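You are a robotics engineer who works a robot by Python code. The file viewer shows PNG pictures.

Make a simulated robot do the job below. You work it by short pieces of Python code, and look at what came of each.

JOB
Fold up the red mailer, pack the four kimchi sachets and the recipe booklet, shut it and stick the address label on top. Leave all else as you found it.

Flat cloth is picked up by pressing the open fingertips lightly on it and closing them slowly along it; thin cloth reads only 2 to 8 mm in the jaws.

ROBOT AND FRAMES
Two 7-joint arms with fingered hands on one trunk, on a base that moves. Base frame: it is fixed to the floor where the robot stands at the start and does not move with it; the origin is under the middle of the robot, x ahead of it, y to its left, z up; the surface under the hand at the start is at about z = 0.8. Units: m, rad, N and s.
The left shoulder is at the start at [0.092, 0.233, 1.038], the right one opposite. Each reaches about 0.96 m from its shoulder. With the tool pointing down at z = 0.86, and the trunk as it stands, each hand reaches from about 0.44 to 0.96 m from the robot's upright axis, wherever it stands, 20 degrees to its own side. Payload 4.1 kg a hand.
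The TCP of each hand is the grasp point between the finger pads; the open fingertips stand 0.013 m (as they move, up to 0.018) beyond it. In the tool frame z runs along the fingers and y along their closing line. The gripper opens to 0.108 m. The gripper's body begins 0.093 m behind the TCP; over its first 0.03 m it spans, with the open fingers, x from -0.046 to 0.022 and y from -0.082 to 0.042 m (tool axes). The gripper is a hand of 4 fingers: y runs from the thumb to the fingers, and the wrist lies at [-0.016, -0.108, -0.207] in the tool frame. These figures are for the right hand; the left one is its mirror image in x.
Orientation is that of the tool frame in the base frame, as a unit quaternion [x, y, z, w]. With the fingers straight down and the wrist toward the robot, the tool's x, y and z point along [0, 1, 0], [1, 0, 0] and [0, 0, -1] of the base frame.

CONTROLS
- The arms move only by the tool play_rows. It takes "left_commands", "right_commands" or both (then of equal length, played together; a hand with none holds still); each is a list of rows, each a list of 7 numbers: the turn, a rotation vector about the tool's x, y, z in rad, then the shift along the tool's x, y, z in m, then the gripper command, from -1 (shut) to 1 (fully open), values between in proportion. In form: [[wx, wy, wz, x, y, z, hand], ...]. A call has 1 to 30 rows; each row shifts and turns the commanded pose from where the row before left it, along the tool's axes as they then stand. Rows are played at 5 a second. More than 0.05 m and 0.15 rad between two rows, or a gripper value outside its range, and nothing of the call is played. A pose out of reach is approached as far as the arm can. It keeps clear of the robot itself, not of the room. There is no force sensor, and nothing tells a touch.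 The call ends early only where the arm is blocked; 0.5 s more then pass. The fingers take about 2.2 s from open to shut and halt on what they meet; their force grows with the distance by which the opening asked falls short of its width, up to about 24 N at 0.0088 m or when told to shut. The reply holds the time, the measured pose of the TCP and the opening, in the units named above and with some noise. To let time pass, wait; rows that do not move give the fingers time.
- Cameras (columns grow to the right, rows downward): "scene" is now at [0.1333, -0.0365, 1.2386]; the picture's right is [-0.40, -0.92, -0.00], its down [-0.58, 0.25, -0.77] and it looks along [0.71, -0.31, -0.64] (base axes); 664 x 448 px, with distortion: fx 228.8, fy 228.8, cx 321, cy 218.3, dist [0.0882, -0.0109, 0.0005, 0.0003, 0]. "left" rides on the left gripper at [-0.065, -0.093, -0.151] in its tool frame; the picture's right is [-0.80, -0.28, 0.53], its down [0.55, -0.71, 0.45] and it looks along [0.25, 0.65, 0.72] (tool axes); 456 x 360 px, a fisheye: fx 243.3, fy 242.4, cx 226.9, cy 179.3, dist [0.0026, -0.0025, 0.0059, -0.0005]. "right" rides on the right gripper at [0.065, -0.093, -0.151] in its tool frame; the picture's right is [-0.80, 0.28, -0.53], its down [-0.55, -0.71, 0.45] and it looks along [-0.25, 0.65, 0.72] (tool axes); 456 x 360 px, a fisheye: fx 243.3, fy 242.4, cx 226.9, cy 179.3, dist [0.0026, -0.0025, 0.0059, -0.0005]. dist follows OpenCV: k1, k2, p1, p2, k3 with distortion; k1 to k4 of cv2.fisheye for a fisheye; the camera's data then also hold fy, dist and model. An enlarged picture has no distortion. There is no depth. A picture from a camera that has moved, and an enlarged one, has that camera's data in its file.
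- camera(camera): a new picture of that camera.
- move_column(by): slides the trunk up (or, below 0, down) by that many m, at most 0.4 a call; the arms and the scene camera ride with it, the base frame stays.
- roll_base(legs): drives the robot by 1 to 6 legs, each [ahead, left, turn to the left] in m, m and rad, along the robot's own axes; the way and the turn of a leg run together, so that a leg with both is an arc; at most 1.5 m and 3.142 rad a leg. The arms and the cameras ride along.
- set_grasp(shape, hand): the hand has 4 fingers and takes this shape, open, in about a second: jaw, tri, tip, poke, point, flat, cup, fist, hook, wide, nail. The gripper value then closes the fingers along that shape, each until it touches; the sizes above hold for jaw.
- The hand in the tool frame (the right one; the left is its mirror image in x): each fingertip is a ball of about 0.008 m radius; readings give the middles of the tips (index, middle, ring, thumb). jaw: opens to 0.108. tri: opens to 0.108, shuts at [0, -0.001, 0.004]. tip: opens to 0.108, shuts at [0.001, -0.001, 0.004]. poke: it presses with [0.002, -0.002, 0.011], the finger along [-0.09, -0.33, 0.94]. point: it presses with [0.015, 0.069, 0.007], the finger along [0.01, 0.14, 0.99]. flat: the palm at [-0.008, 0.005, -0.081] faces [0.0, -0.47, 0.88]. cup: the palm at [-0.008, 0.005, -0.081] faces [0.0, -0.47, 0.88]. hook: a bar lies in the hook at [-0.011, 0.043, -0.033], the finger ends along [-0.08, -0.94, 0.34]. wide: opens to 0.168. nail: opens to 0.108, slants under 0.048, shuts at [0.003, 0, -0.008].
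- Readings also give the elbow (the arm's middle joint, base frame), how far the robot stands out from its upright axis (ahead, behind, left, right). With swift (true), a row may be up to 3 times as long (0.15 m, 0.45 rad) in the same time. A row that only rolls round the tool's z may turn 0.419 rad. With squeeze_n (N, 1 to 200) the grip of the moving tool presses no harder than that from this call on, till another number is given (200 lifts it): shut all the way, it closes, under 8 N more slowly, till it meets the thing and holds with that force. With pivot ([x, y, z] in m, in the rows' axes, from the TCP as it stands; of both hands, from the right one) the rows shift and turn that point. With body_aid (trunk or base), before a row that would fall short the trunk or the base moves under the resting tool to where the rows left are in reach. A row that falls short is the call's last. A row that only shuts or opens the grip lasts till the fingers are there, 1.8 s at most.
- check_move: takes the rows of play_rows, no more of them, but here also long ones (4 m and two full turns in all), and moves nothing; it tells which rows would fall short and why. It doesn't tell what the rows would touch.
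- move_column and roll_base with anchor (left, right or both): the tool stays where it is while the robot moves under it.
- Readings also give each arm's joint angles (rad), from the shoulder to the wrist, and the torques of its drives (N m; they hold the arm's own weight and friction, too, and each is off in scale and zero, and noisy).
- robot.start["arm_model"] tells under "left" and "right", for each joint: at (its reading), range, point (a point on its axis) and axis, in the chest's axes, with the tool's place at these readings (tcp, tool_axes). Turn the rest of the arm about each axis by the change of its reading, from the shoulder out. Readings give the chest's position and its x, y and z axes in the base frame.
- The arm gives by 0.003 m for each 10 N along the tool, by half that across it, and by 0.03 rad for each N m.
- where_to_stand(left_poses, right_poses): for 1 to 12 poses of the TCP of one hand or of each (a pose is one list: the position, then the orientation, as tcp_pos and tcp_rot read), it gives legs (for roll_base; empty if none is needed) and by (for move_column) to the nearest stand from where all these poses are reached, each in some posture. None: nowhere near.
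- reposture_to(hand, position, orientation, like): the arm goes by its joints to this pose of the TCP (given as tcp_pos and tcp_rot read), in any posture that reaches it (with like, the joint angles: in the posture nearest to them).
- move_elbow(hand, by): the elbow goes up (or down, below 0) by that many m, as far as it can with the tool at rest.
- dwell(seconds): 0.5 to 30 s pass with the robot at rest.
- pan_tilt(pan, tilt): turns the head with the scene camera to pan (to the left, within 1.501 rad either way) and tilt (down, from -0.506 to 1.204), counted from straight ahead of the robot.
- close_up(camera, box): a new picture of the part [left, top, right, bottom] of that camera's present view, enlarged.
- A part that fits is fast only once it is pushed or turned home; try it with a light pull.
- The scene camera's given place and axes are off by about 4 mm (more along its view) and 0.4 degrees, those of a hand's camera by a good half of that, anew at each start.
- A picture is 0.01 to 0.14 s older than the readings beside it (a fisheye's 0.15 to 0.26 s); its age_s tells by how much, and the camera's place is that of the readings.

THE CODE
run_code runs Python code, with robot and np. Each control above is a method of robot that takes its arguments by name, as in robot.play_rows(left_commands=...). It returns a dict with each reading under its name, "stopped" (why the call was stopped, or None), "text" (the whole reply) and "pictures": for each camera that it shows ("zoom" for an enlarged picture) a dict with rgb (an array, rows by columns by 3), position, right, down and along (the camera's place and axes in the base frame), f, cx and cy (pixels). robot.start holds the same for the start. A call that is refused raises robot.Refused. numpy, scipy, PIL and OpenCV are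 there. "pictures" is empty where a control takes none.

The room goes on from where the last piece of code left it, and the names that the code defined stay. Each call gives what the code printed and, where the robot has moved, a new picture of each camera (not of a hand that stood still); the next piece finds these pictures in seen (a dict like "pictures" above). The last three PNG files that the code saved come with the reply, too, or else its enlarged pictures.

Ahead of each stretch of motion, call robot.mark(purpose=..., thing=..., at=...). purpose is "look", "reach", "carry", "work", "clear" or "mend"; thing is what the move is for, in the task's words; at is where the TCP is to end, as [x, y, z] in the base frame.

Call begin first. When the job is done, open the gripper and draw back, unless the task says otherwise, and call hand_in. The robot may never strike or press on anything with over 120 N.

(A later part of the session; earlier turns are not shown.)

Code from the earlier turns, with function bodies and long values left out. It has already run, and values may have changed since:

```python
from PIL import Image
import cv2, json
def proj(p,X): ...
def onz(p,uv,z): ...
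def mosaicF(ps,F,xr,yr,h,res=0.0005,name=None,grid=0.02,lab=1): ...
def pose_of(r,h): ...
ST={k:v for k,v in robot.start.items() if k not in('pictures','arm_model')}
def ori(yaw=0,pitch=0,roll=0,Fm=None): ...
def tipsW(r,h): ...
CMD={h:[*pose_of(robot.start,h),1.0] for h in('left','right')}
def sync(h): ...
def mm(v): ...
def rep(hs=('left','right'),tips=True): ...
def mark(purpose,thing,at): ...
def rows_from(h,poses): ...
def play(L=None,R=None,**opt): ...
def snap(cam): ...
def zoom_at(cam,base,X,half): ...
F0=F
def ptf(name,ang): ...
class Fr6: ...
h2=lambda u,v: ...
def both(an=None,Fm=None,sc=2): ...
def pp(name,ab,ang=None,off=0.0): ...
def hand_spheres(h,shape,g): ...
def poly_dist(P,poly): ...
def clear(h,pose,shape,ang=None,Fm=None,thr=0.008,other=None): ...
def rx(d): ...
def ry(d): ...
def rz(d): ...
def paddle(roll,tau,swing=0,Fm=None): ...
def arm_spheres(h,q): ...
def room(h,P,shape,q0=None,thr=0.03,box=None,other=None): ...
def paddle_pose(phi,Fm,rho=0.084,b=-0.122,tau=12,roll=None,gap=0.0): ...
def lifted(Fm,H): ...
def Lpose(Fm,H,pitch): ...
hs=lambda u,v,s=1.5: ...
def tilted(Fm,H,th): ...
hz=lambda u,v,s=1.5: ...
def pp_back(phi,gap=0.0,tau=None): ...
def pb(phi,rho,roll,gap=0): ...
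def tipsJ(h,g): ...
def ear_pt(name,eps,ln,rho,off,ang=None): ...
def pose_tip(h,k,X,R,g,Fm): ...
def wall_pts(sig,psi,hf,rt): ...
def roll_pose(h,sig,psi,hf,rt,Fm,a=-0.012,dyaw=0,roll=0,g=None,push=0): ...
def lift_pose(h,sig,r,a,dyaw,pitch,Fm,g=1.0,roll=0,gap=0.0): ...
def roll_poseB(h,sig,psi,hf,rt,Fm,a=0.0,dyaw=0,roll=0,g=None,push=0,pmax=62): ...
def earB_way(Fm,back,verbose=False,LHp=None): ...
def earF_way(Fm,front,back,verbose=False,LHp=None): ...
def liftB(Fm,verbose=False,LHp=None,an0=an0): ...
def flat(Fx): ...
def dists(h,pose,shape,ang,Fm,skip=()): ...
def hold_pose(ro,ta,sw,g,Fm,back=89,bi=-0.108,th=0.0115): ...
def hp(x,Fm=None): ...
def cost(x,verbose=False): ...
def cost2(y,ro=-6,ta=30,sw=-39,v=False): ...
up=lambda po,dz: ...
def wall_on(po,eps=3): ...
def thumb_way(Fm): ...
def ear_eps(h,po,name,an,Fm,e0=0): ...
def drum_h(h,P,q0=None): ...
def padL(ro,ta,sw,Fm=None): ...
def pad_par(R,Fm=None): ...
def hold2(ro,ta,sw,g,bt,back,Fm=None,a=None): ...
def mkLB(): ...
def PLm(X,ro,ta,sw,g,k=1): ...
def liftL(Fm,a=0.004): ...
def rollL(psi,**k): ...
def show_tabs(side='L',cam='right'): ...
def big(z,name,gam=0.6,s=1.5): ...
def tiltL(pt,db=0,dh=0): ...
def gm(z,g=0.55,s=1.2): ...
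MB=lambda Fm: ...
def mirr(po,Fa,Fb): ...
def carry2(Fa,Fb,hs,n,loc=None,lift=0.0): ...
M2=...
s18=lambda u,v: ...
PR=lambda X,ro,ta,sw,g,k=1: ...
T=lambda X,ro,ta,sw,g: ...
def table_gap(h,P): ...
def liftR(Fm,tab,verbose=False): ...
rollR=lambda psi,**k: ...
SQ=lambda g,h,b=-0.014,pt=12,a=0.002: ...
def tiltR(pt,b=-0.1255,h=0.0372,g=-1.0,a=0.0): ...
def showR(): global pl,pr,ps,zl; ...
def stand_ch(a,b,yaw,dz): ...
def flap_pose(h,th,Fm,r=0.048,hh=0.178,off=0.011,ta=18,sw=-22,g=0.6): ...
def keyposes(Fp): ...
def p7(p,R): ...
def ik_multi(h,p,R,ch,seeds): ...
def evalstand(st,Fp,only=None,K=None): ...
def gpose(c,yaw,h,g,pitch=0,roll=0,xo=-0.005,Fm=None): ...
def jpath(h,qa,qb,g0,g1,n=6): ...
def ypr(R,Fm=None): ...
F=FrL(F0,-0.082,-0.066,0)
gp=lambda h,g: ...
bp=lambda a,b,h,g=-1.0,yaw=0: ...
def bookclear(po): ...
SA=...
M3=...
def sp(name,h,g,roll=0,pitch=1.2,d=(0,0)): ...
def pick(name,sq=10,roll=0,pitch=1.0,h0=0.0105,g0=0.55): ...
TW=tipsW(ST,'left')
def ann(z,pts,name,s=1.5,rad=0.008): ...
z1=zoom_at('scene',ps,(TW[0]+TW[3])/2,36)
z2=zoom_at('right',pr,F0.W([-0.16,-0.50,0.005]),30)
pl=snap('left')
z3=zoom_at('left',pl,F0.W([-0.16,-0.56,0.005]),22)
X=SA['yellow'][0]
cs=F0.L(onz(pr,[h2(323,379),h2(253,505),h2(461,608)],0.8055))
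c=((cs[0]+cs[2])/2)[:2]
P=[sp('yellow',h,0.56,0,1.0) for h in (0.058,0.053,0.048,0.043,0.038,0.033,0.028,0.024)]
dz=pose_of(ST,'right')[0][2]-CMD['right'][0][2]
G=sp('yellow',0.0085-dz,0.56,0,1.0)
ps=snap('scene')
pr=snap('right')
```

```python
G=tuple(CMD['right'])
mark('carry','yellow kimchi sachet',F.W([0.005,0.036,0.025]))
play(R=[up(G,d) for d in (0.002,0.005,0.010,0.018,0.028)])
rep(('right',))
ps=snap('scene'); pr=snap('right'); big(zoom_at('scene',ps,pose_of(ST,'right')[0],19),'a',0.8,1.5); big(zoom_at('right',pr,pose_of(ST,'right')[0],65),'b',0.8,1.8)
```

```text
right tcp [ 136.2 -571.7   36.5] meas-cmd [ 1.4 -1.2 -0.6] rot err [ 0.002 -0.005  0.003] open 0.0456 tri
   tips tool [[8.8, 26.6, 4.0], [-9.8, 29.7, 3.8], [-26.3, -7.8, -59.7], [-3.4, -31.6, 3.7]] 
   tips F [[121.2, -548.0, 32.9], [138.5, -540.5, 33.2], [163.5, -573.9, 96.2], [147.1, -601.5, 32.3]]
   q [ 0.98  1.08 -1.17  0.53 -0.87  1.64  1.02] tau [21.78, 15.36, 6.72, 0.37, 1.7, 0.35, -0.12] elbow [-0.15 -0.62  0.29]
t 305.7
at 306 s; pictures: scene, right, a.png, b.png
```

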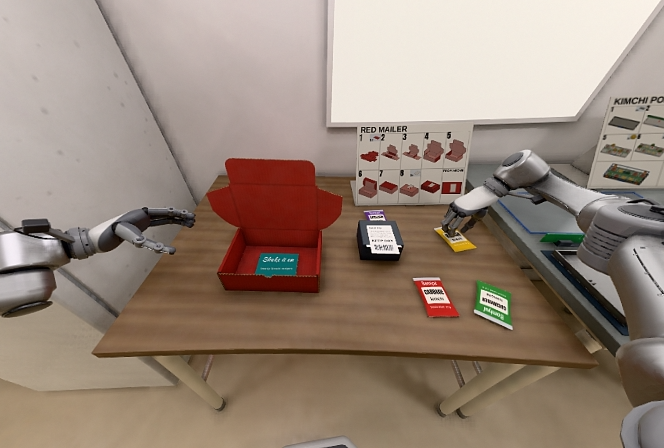

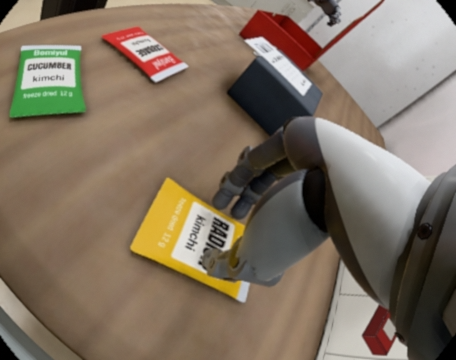

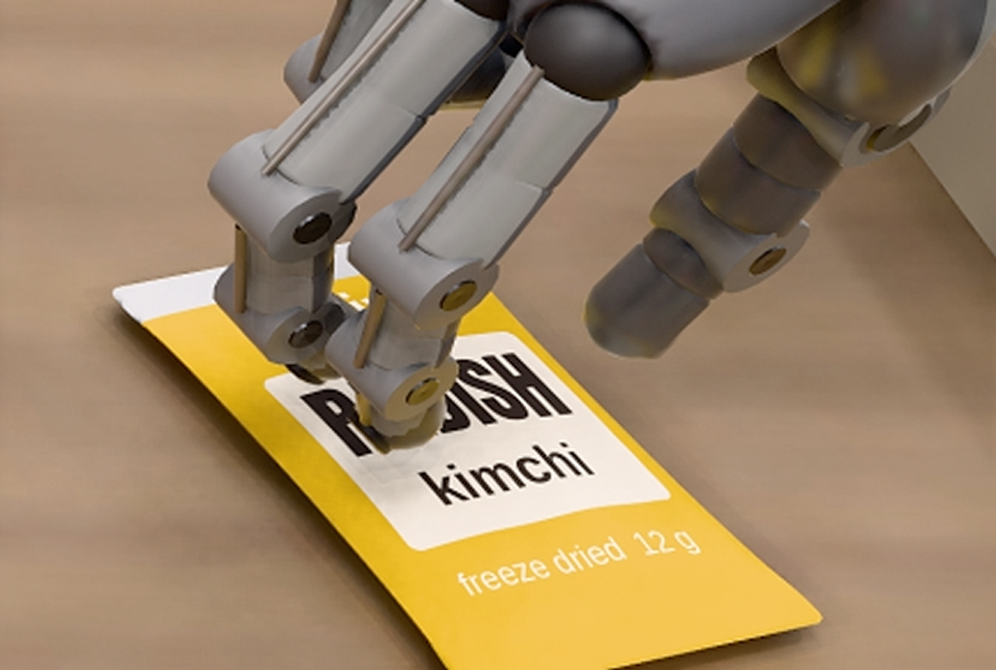

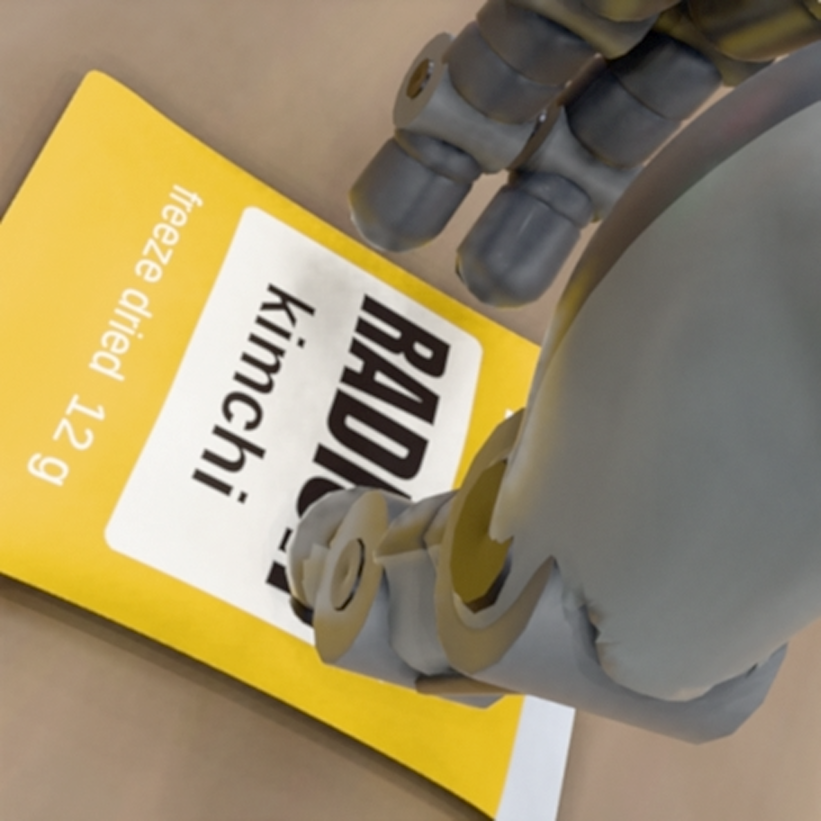

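```python
cs=F0.L(onz(pr,[(167,177),(131,250),(245,303)],0.8055)); print(mm(cs),mm((cs[0]+cs[2])/2),np.degrees(np.arctan2(*(cs[2]-cs[1])[[1,0]])))
c=((cs[0]+cs[2])/2)[:2]; SA['yellow']=(c+[0.0005,-0.0005],float(np.degrees(np.arctan2(*(cs[2]-cs[1])[[1,0]]))))
sync('right')
th=lambda:mm(F0.L(tipsW(ST,'right')))[[0,1,3],2]
mark('mend','yellow kimchi sachet',sp('yellow',0.011,0)[0])
P=[sp('yellow',h,0.50,0,1.2) for h in (0.035,0.033,0.031,0.029,0.027,0.025)]
play(R=P,squeeze_n=200); print(ST['right_opening'])
if ST['right_opening']<0.078: play(R=[P[-1]]); print(ST['right_opening'])
dz=pose_of(ST,'right')[0][2]-CMD['right'][0][2]; print('drift',dz)
G=sp('yellow',0.0098-dz,0.50,0,1.2)
play(R=[sp('yellow',0.014-dz,0.50,0,1.2),G]); print('tips',th(),mm(pose_of(ST,'right')[0]-G[0]),ST['right_opening'],ST['t'])
o=1
for k in range(5):
    play(R=[(G[0],G[1],-1.0)],squeeze_n=16); print('tips',th(),mm(pose_of(ST,'right')[0]-G[0]),ST['right_opening'],mm(ST['right_fingertips'])[[0,1,3],1],ST['t'])
    if o-ST['right_opening']<0.0008: break
    o=ST['right_opening']
ps=snap('scene'); pr=snap('right'); big(zoom_at('scene',ps,pose_of(ST,'right')[0],19),'a',0.8,1.5); big(zoom_at('right',pr,pose_of(ST,'right')[0],65),'b',0.8,1.8)
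```

```text
[[  -9.7 -616.6    5. ]
 [  13.1 -689.1    5. ]
 [ 118.3 -658.5    5. ]] [  54.3 -637.5    5. ] 16.209697563747792
0.082
drift -0.0019000000000000128
tips [8.3 7.6 7.3] [ 0.9  0.6 -0.5] 0.0821 308.6
tips [7.9 8.3 7.7] [ 1.2  0.4 -0.1] 0.0728 [ 40.6  40.2 -47.7] 309.3
tips [7.9 8.6 7.6] [1.5 0.3 0.2] 0.0691 [ 38.9  39.1 -46.3] 310.0
tips [8.2 8.9 8.5] [1.4 0.3 0.2] 0.0666 [ 38.6  37.5 -45.3] 310.7
tips [7.7 8.2 8.5] [1.5 0.5 0.2] 0.0645 [ 36.7  37.  -45.3] 311.4
tips [7.  9.4 8.4] [1.5 0.5 0.2] 0.0637 [ 35.9  35.8 -44.7] 312.1
at 312 s; pictures: scene, right, a.png, b.png
```

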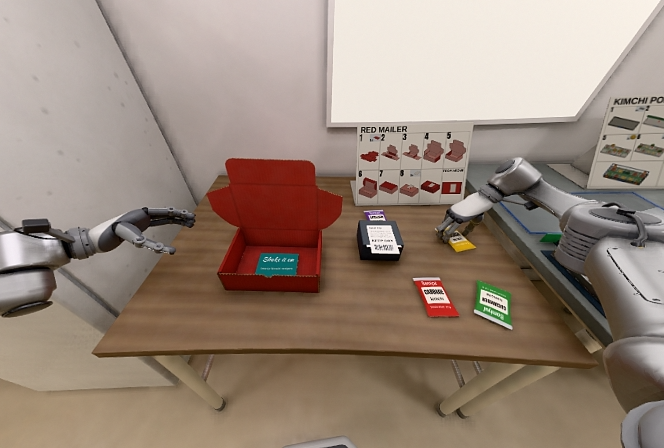

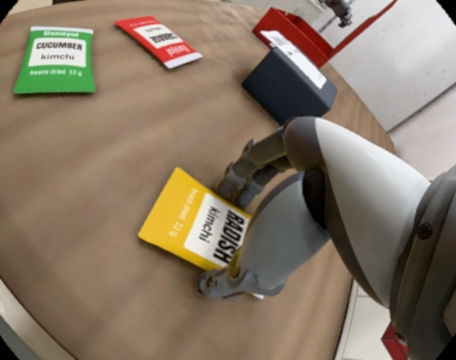

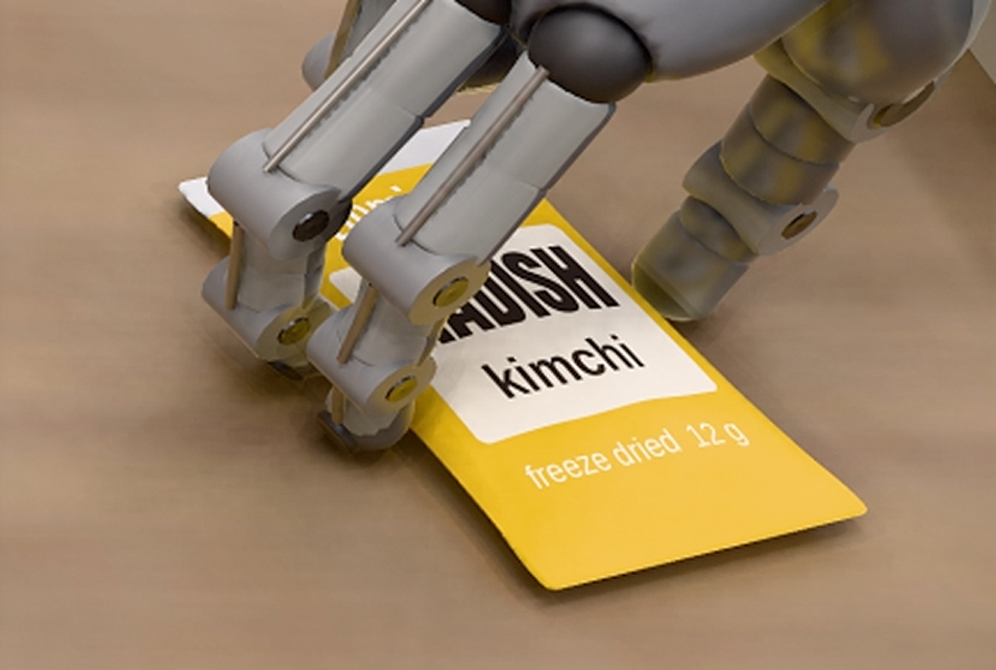

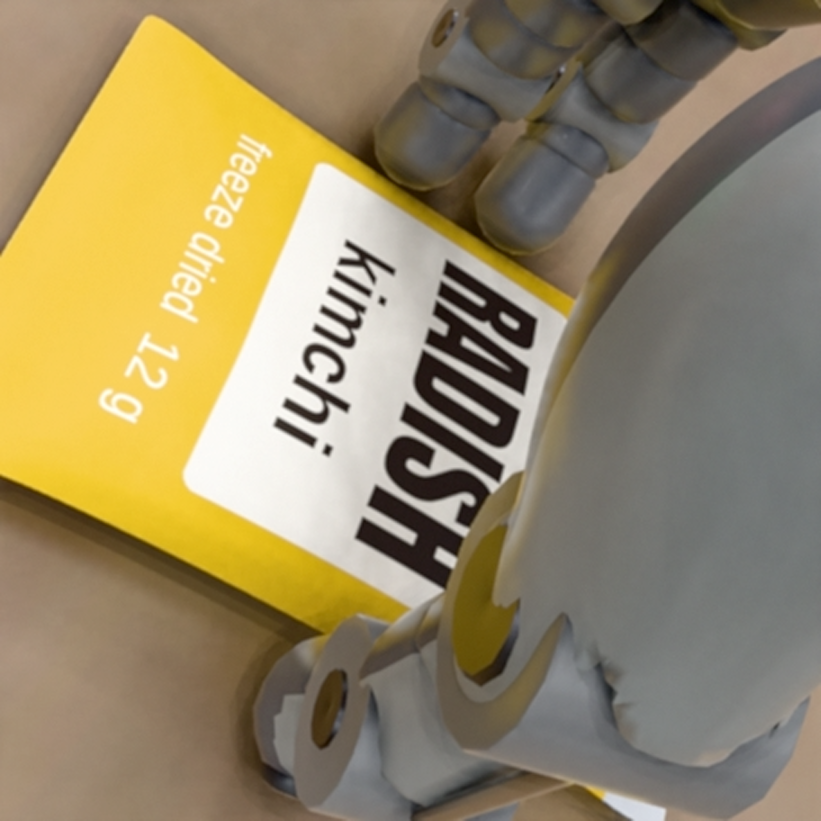

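```python
G=tuple(CMD['right'])
play(R=[G]); print('tips',th(),ST['right_opening'],mm(ST['right_fingertips'])[[0,1,3],1],ST['t'])
mark('carry','yellow kimchi sachet',F.W([0.005,0.036,0.025]))
play(R=[up(G,d) for d in (0.001,0.003,0.006,0.011,0.018)])
rep(('right',))
ps=snap('scene'); pr=snap('right'); big(zoom_at('scene',ps,pose_of(ST,'right')[0],19),'a',0.8,1.5); big(zoom_at('right',pr,pose_of(ST,'right')[0],65),'b',0.8,1.8)
```

```text
tips [7.1 9.5 8.5] 0.0637 [ 35.9  35.8 -44.7] 312.8
right tcp [ 136.3 -571.9   28.4] meas-cmd [ 1.4  0.7 -1.3] rot err [-0.001  0.002 -0.003] open 0.0339 tri
   tips tool [[8.9, 19.0, 2.2], [-9.6, 20.3, 2.0], [-27.1, -5.4, -66.8], [-0.4, -18.7, 0.2]] 
   tips F [[122.4, -556.2, 26.6], [139.8, -549.7, 26.8], [164.4, -570.8, 95.0], [142.0, -589.7, 27.8]]
   q [ 0.99  1.04 -1.19  0.45 -0.88  1.68  0.95] tau [22.77, 14.96, 6.49, 0.24, 1.62, 0.42, -0.11] elbow [-0.14 -0.61  0.28]
t 314.3
at 315 s; pictures: scene, right, a.png, b.png
```

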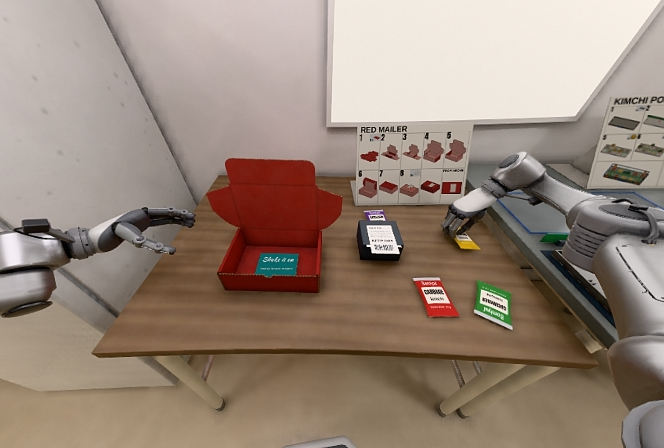

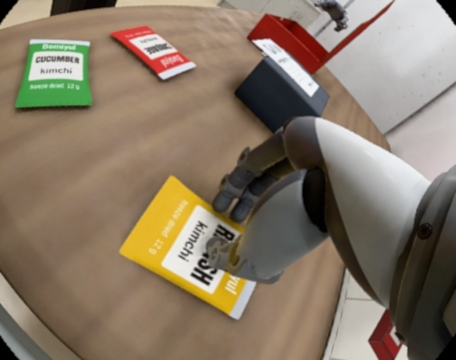

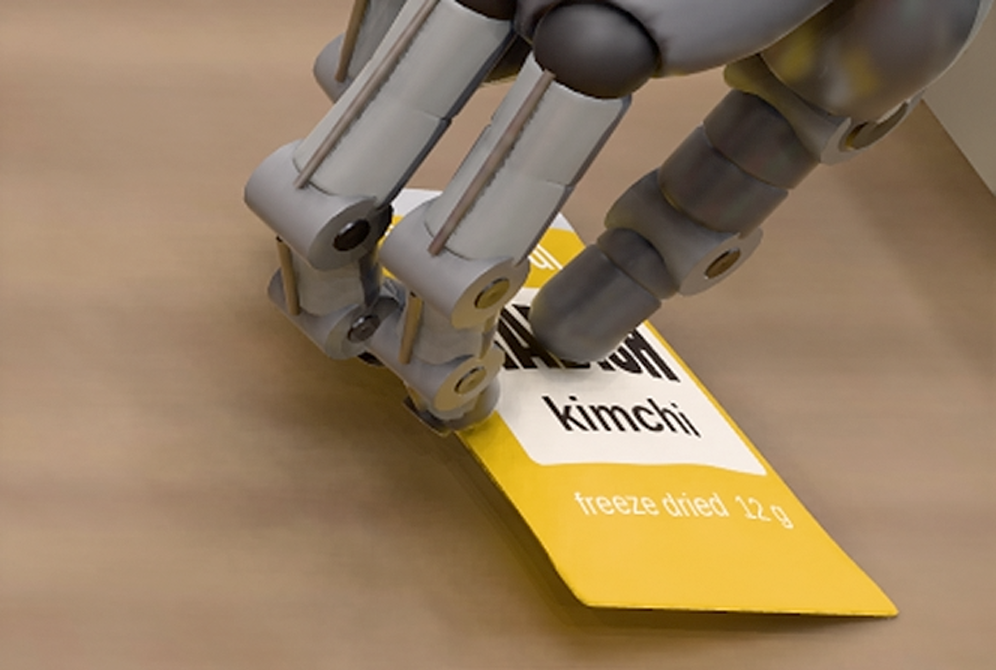

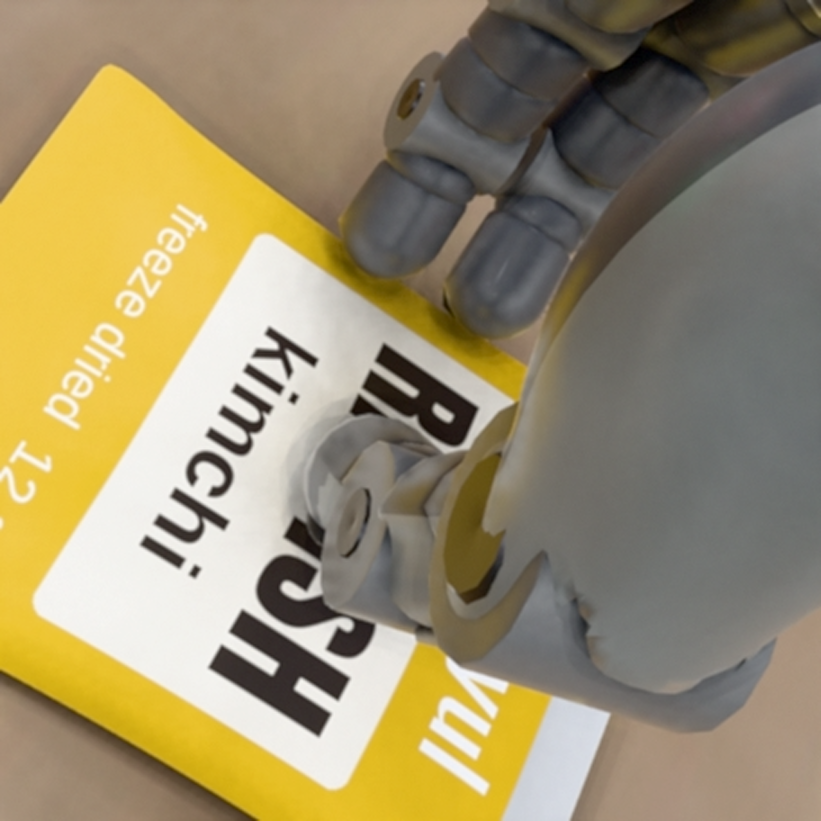

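```python
ps=snap('scene'); pr=snap('right'); pl=snap('left'); X=pose_of(ST,'right')[0]
zs=zoom_at('scene',ps,X-[0,0,0.01],19); big(zs,'a',0.6,1.5); big(pr,'b',0.8,2); zl=zoom_at('left',pl,X-[0,0,0.01],19); big(zl,'c',0.6,1.8)
```

```text
at 315 s; pictures: a.png, b.png, c.png
```

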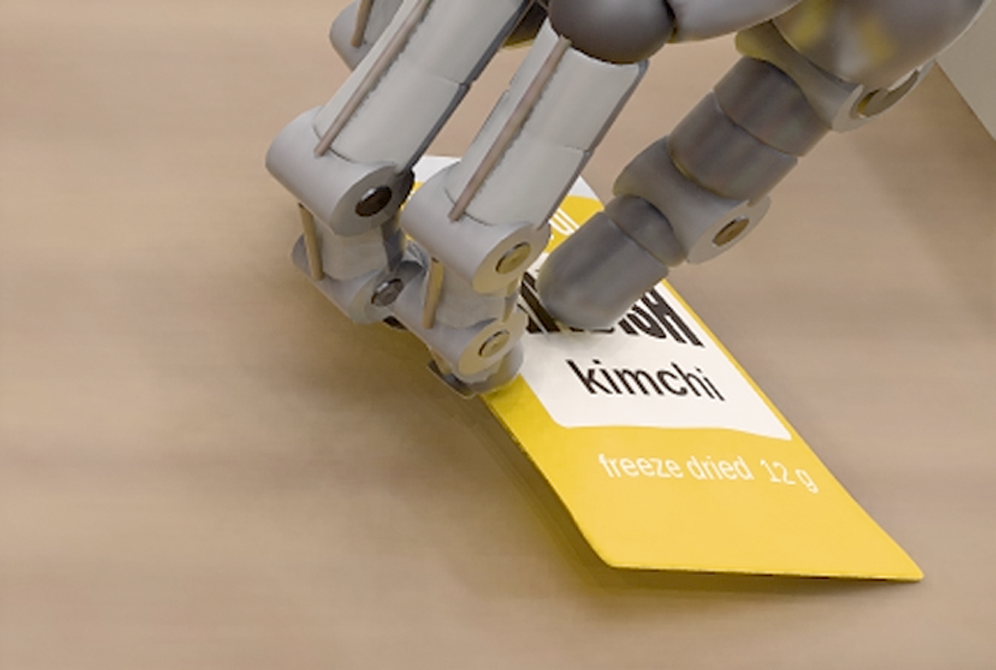

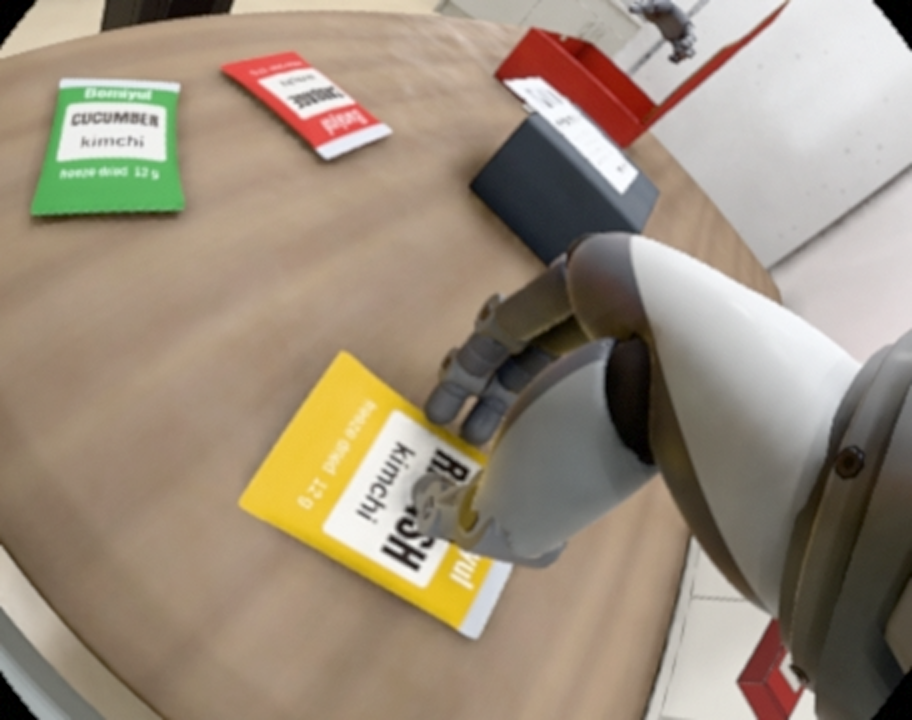

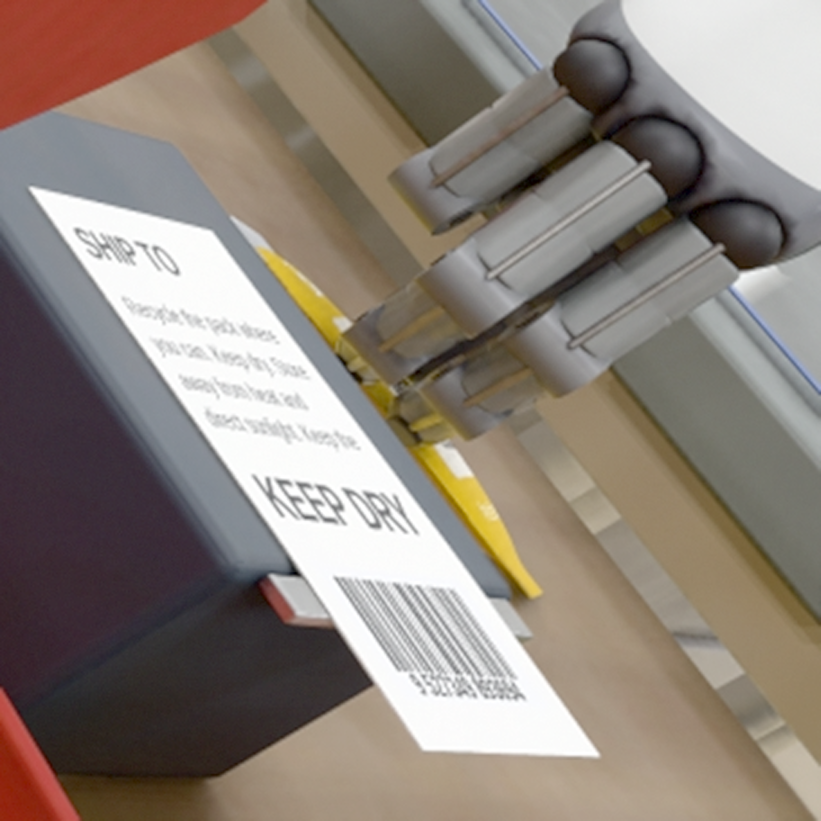

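```python
c=CMD['right']; Ry=c[1][:,1]
mark('mend','yellow kimchi sachet',c[0]-0.011*Ry)
R36=ori(90+SA['yellow'][1],3.6,0,F0)
play(R=[(c[0]+[0,0,-0.002],c[1],-0.2),(c[0]-0.004*Ry+[0,0,-0.002],c[1],0.2),(c[0]-0.008*Ry+[0,0,-0.001],R36,0.55),(c[0]-0.010*Ry,R36,0.55),(c[0]-0.010*Ry,R36,0.55)],squeeze_n=200)
if ST['right_opening']<0.080: play(R=[tuple(CMD['right'])])
rep(('right',)); pr=snap('right'); X=SA['yellow'][0]; mosaicF([pr],F0,(X[0]-0.09,X[0]+0.09),(X[1]-0.10,X[1]+0.08),0.005,res=0.0003,grid=0.01,name='c'); big(pr,'b',0.8,2)
print(mm(F0.L(tipsW(ST,'right'))))
```

```text
right tcp [ 140.1 -581.8   29.4] meas-cmd [ 2.4  0.4 -0.1] rot err [-0.004  0.005 -0.003] open 0.0843 tri
   tips tool [[9.5, 48.2, 5.5], [-8.6, 50.0, 4.7], [-27.0, -7.7, -60.3], [-6.4, -48.9, 4.7]] 
   tips F [[117.2, -538.0, 27.2], [134.1, -531.2, 28.0], [169.6, -585.3, 88.9], [159.8, -626.5, 21.4]]
   q [ 1.04  0.92 -1.24  0.14 -0.86  1.82  0.8 ] tau [23.69, 15.04, 4.22, 0.21, 1.5, 0.41, -0.04] elbow [-0.12 -0.56  0.28]
t 316.2
[[  35.2 -604.    27.2]
 [  52.1 -597.2   28. ]
 [  87.6 -651.3   88.9]
 [  77.8 -692.5   21.4]]
at 316 s; pictures: scene, right, c.png, b.png
```

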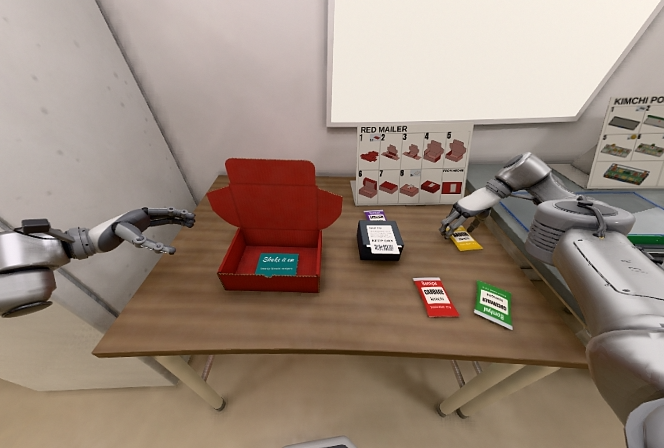

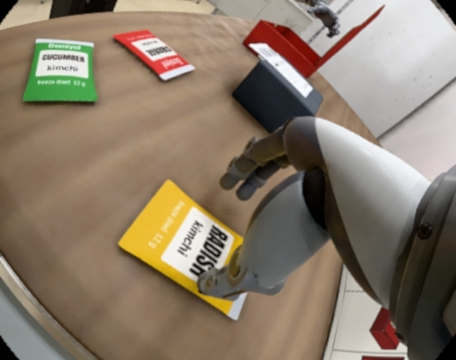

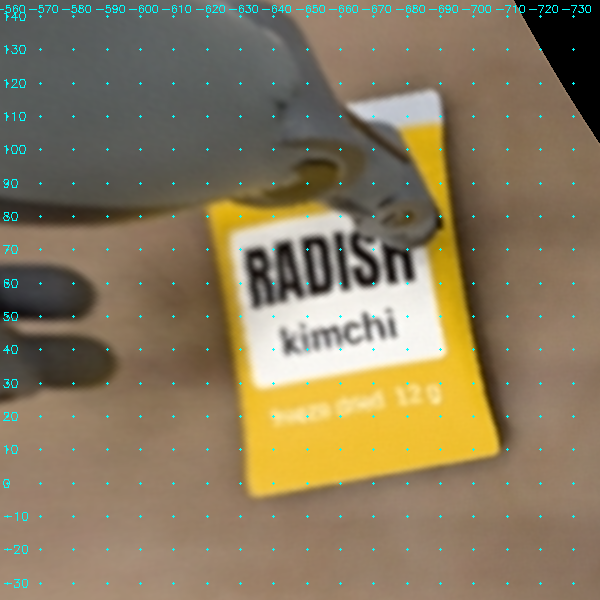

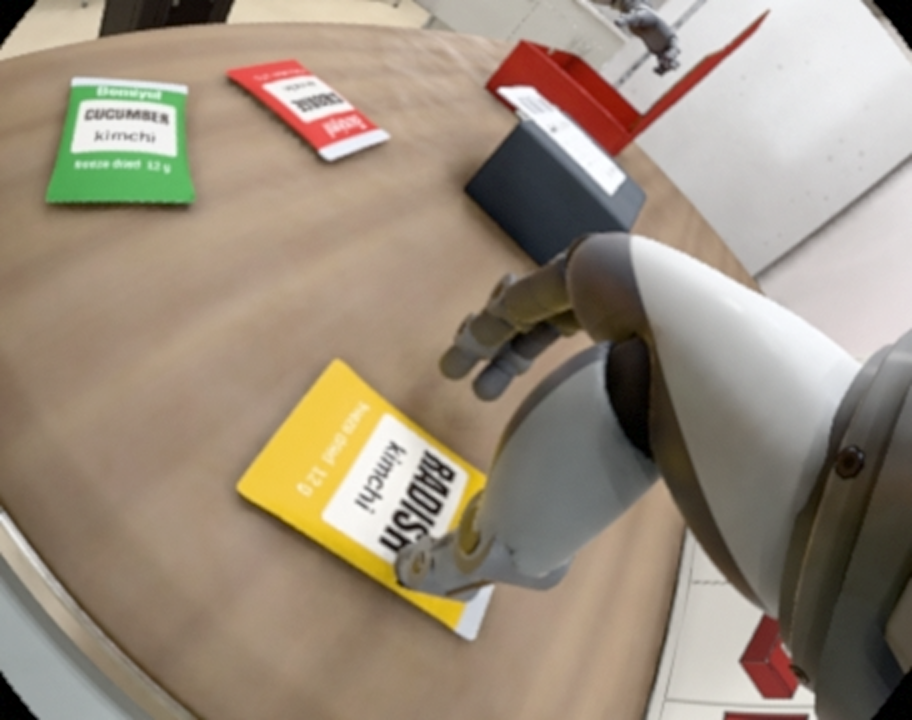

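```python
SA['yellow']=(np.array([0.053,-0.662]),9.6)
sync('right')
def pick2(name,sq=6,pitch=3.6,hc=0.0114,g0=0.55,roll=0,n=3):
    dz=pose_of(ST,'right')[0][2]-CMD['right'][0][2]
    G=sp(name,hc-dz,g0,roll,pitch)
    play(R=[sp(name,0.016-dz,g0,roll,pitch),G],squeeze_n=200); print('down',th(),mm(pose_of(ST,'right')[0]-G[0]),'dz %.4f'%dz,ST['right_opening'],ST['t'])
    o=1
    for k in range(n):
        play(R=[(G[0],G[1],-1.0)],squeeze_n=sq); print('tips',th(),mm(pose_of(ST,'right')[0]-G[0]),ST['right_opening'],mm(ST['right_fingertips'])[[0,1,3],1],ST['t'])
        if o-ST['right_opening']<0.0008: break
        o=ST['right_opening']
    return (G[0],G[1],-1.0)
P=[sp('yellow',0.027,0.55,0,3.6),sp('yellow',0.024,0.55,0,3.6)]
r=robot.check_move(right_commands=rows_from('right',P+[sp('yellow',0.009,0.55,0,3.6)])); print(r['text'][:200]); room('right',P+[sp('yellow',0.009,0.55,0,3.6)],'jaw')
if r['text'].startswith('every'):
    play(R=P); G=pick2('yellow',n=5)
    ps=snap('scene'); pr=snap('right'); big(zoom_at('scene',ps,pose_of(ST,'right')[0],19),'a',0.7,1.5); big(zoom_at('right',pr,pose_of(ST,'right')[0],65),'b',0.8,1.8)
```

```text
every row is in reach
right fingertips at the last pose, as now bent (base frame): [[0.628, -0.681, 0.807], [0.646, -0.681, 0.808], [0.665, -0.741, 0.868], [0.645, -0.779, 0.803]]
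right rows 3 ik err 0.0001 q [ 0.96  0.98 -1.17  0.25 -0.84  1.71  0.91] {'bench': (0.003, 'drum', 2), 'table': (0.014, 'thumb', 2)}
down [13.  12.2  8. ] [-0.7 -0.3  2.1] dz -0.0005 0.0853 318.0
tips [10.8 12.3  9.4] [-0.8 -0.3  2.3] 0.0624 [ 32.5  34.2 -46.7] 319.5
tips [10.7 10.8  9.7] [-1.1  0.1  2.4] 0.0584 [ 30.3  30.3 -48.8] 320.2
tips [10.8 10.8  9.5] [-1.1  0.1  2.4] 0.0578 [ 29.6  30.3 -46.8] 320.5
at 321 s; pictures: scene, right, a.png, b.png
```

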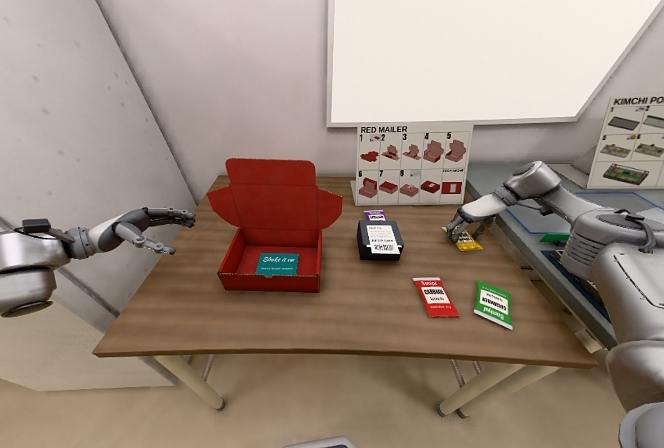

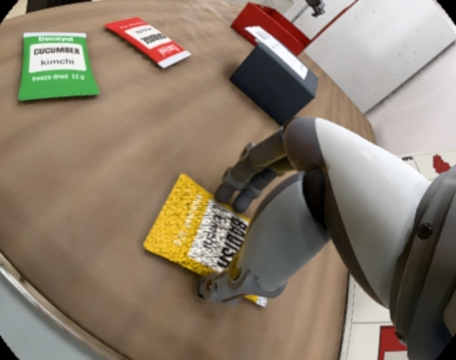

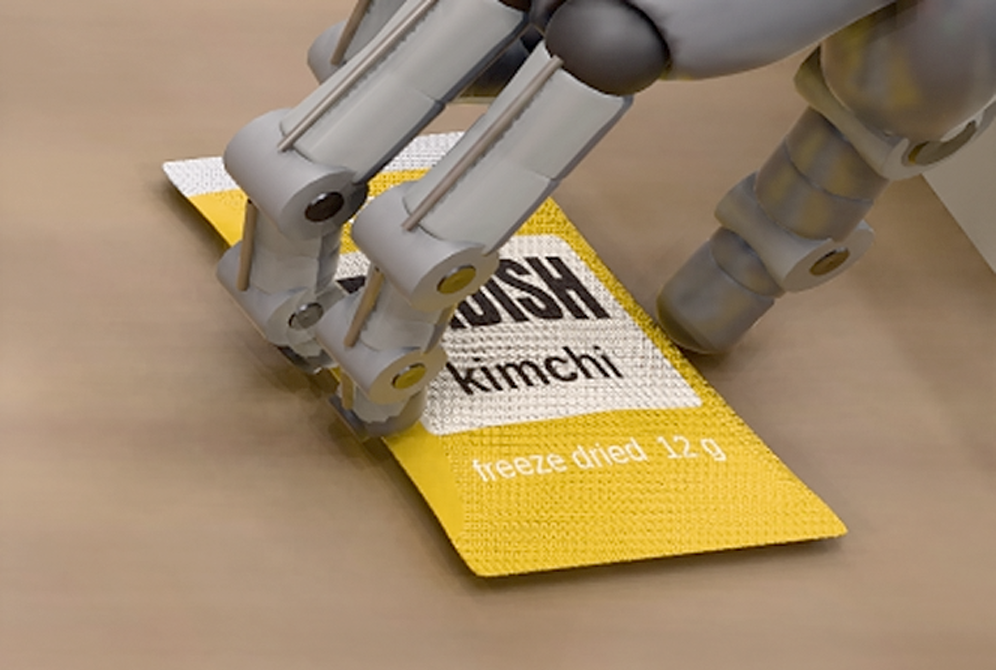

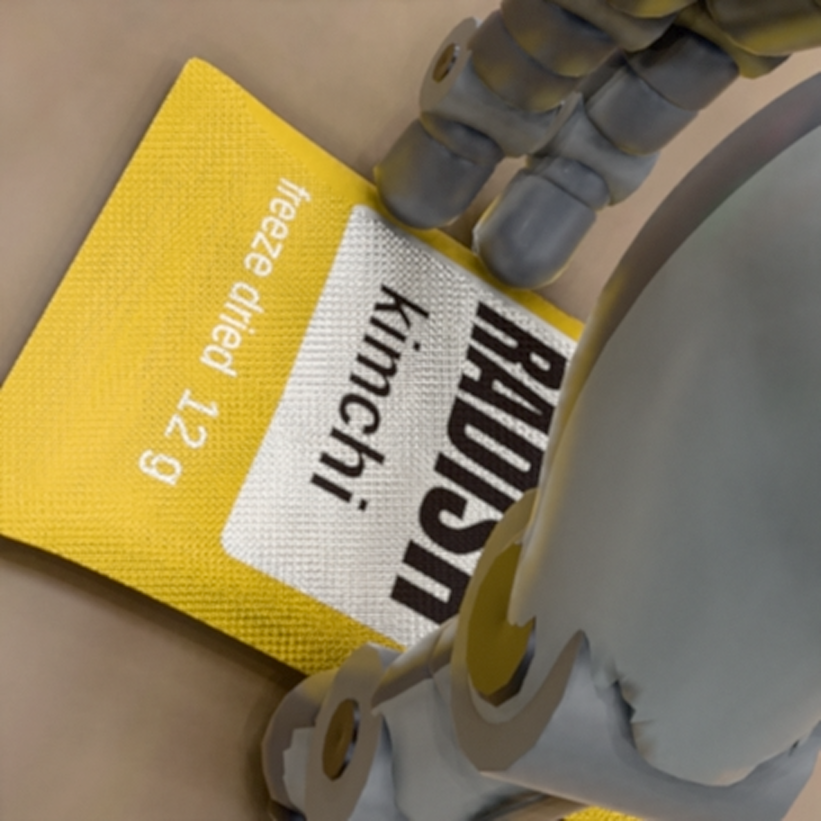

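```python
mark('carry','yellow kimchi sachet',F.W([0.005,0.036,0.025]))
play(R=[up(G,d) for d in (0.002,0.004,0.008,0.014,0.022)])
rep(('right',))
ps=snap('scene'); pr=snap('right'); big(zoom_at('scene',ps,pose_of(ST,'right')[0],19),'a',0.7,1.5); big(zoom_at('right',pr,pose_of(ST,'right')[0],65),'b',0.8,1.8)
```

```text
right tcp [ 133.  -596.2   33.7] meas-cmd [-0.1  0.1 -0.2] rot err [ 0.003 -0.003 -0.003] open 0.0466 tri
   tips tool [[9.5, 29.6, 5.3], [-8.2, 12.0, 5.0], [-27.0, -7.7, -60.3], [-5.3, -46.2, 2.5]] 
   tips F [[118.6, -568.4, 30.2], [139.0, -582.8, 29.5], [161.3, -602.8, 93.5], [146.0, -640.6, 28.4]]
   q [ 0.95  1.07 -1.14  0.42 -0.84  1.68  0.99] tau [21.61, 16.0, 6.29, 0.47, 1.69, 0.37, -0.09] elbow [-0.15 -0.62  0.29]
t 322.0
at 323 s; pictures: scene, right, a.png, b.png
```

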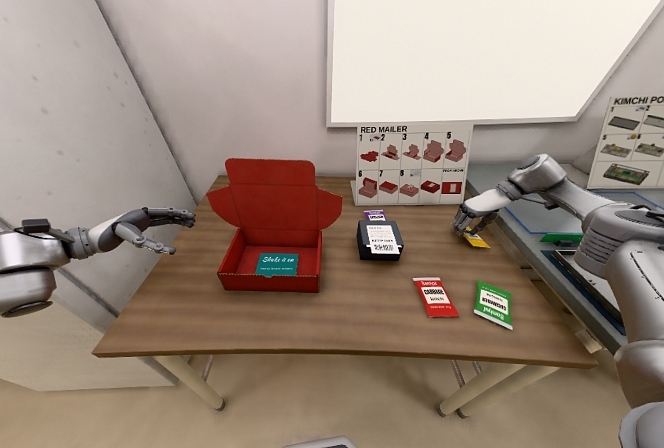

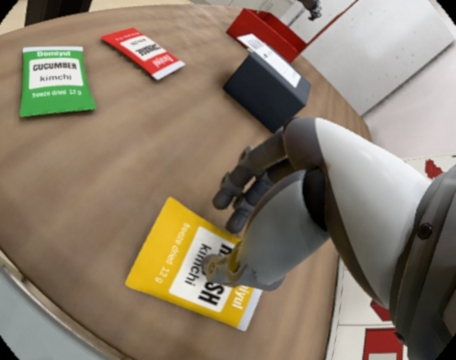

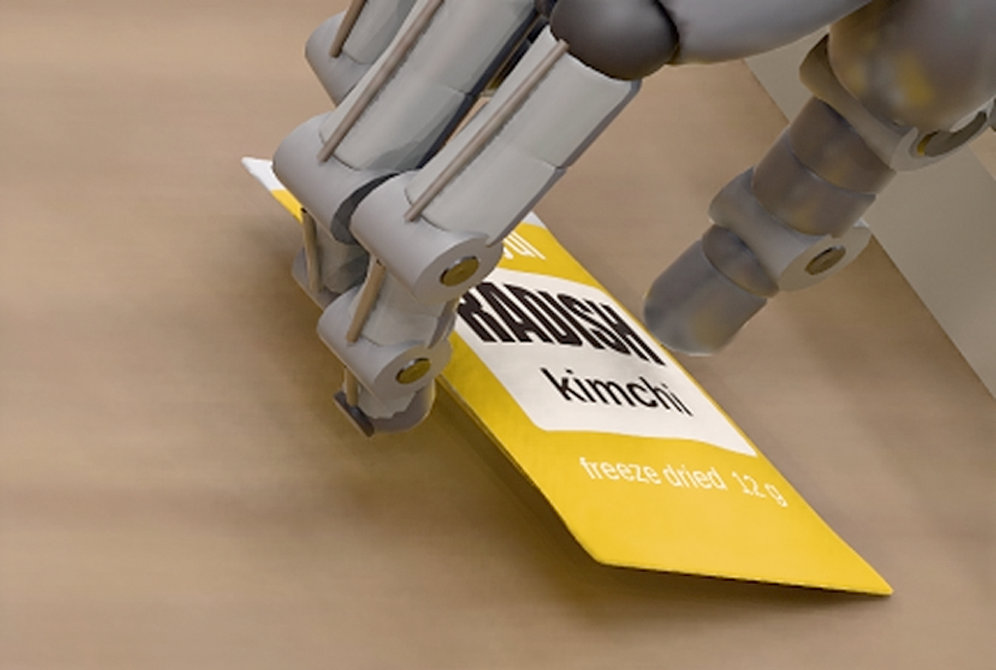

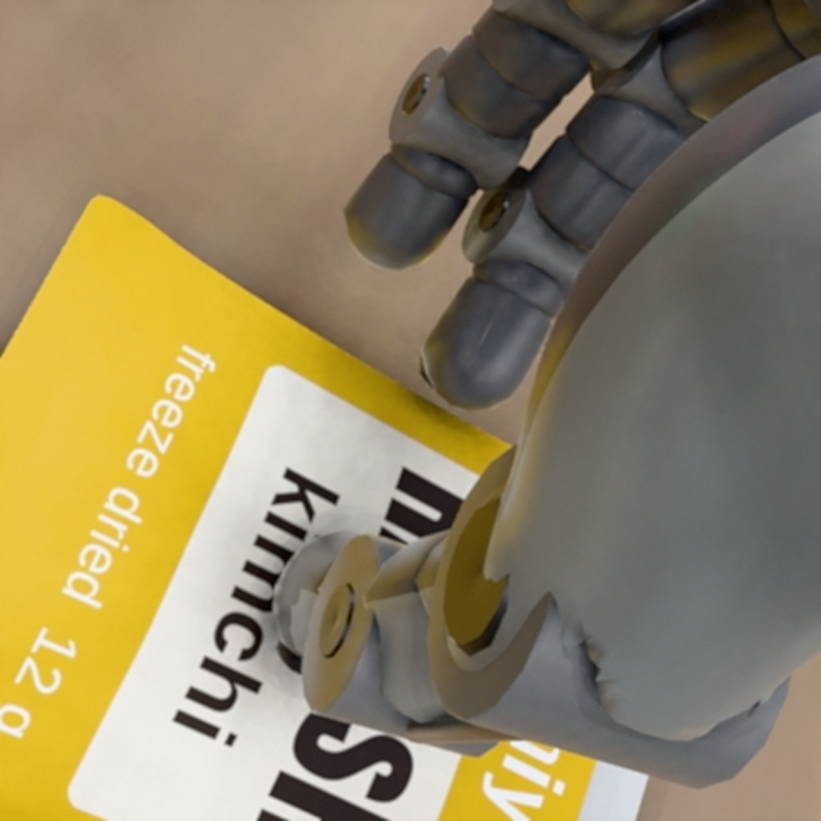

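```python
ps=snap('scene'); pr=snap('right')
za=zoom_at('scene',ps,F0.W([-0.22,-0.82,0]),62); big(za,'a',0.8,1.5)
big(pr,'b',0.8,2)
mosaicF([M2[0],M3[0]][:1],F0,(-0.40,0.25),(-1.05,-0.55),0.0,res=0.001,name='c',grid=0.05)
im1=mosaicF([M2[0]],F0,(-0.40,0.25),(-1.05,-0.55),0.0,res=0.001,grid=0.05); im2=mosaicF([M3[0]],F0,(-0.40,0.25),(-1.05,-0.55),0.0,res=0.001,grid=0.05)
Image.fromarray(np.concatenate([im1,im2],1)).resize((1400,910),Image.BICUBIC).save('c.png')
```

```text
at 323 s; pictures: a.png, b.png, c.png
```

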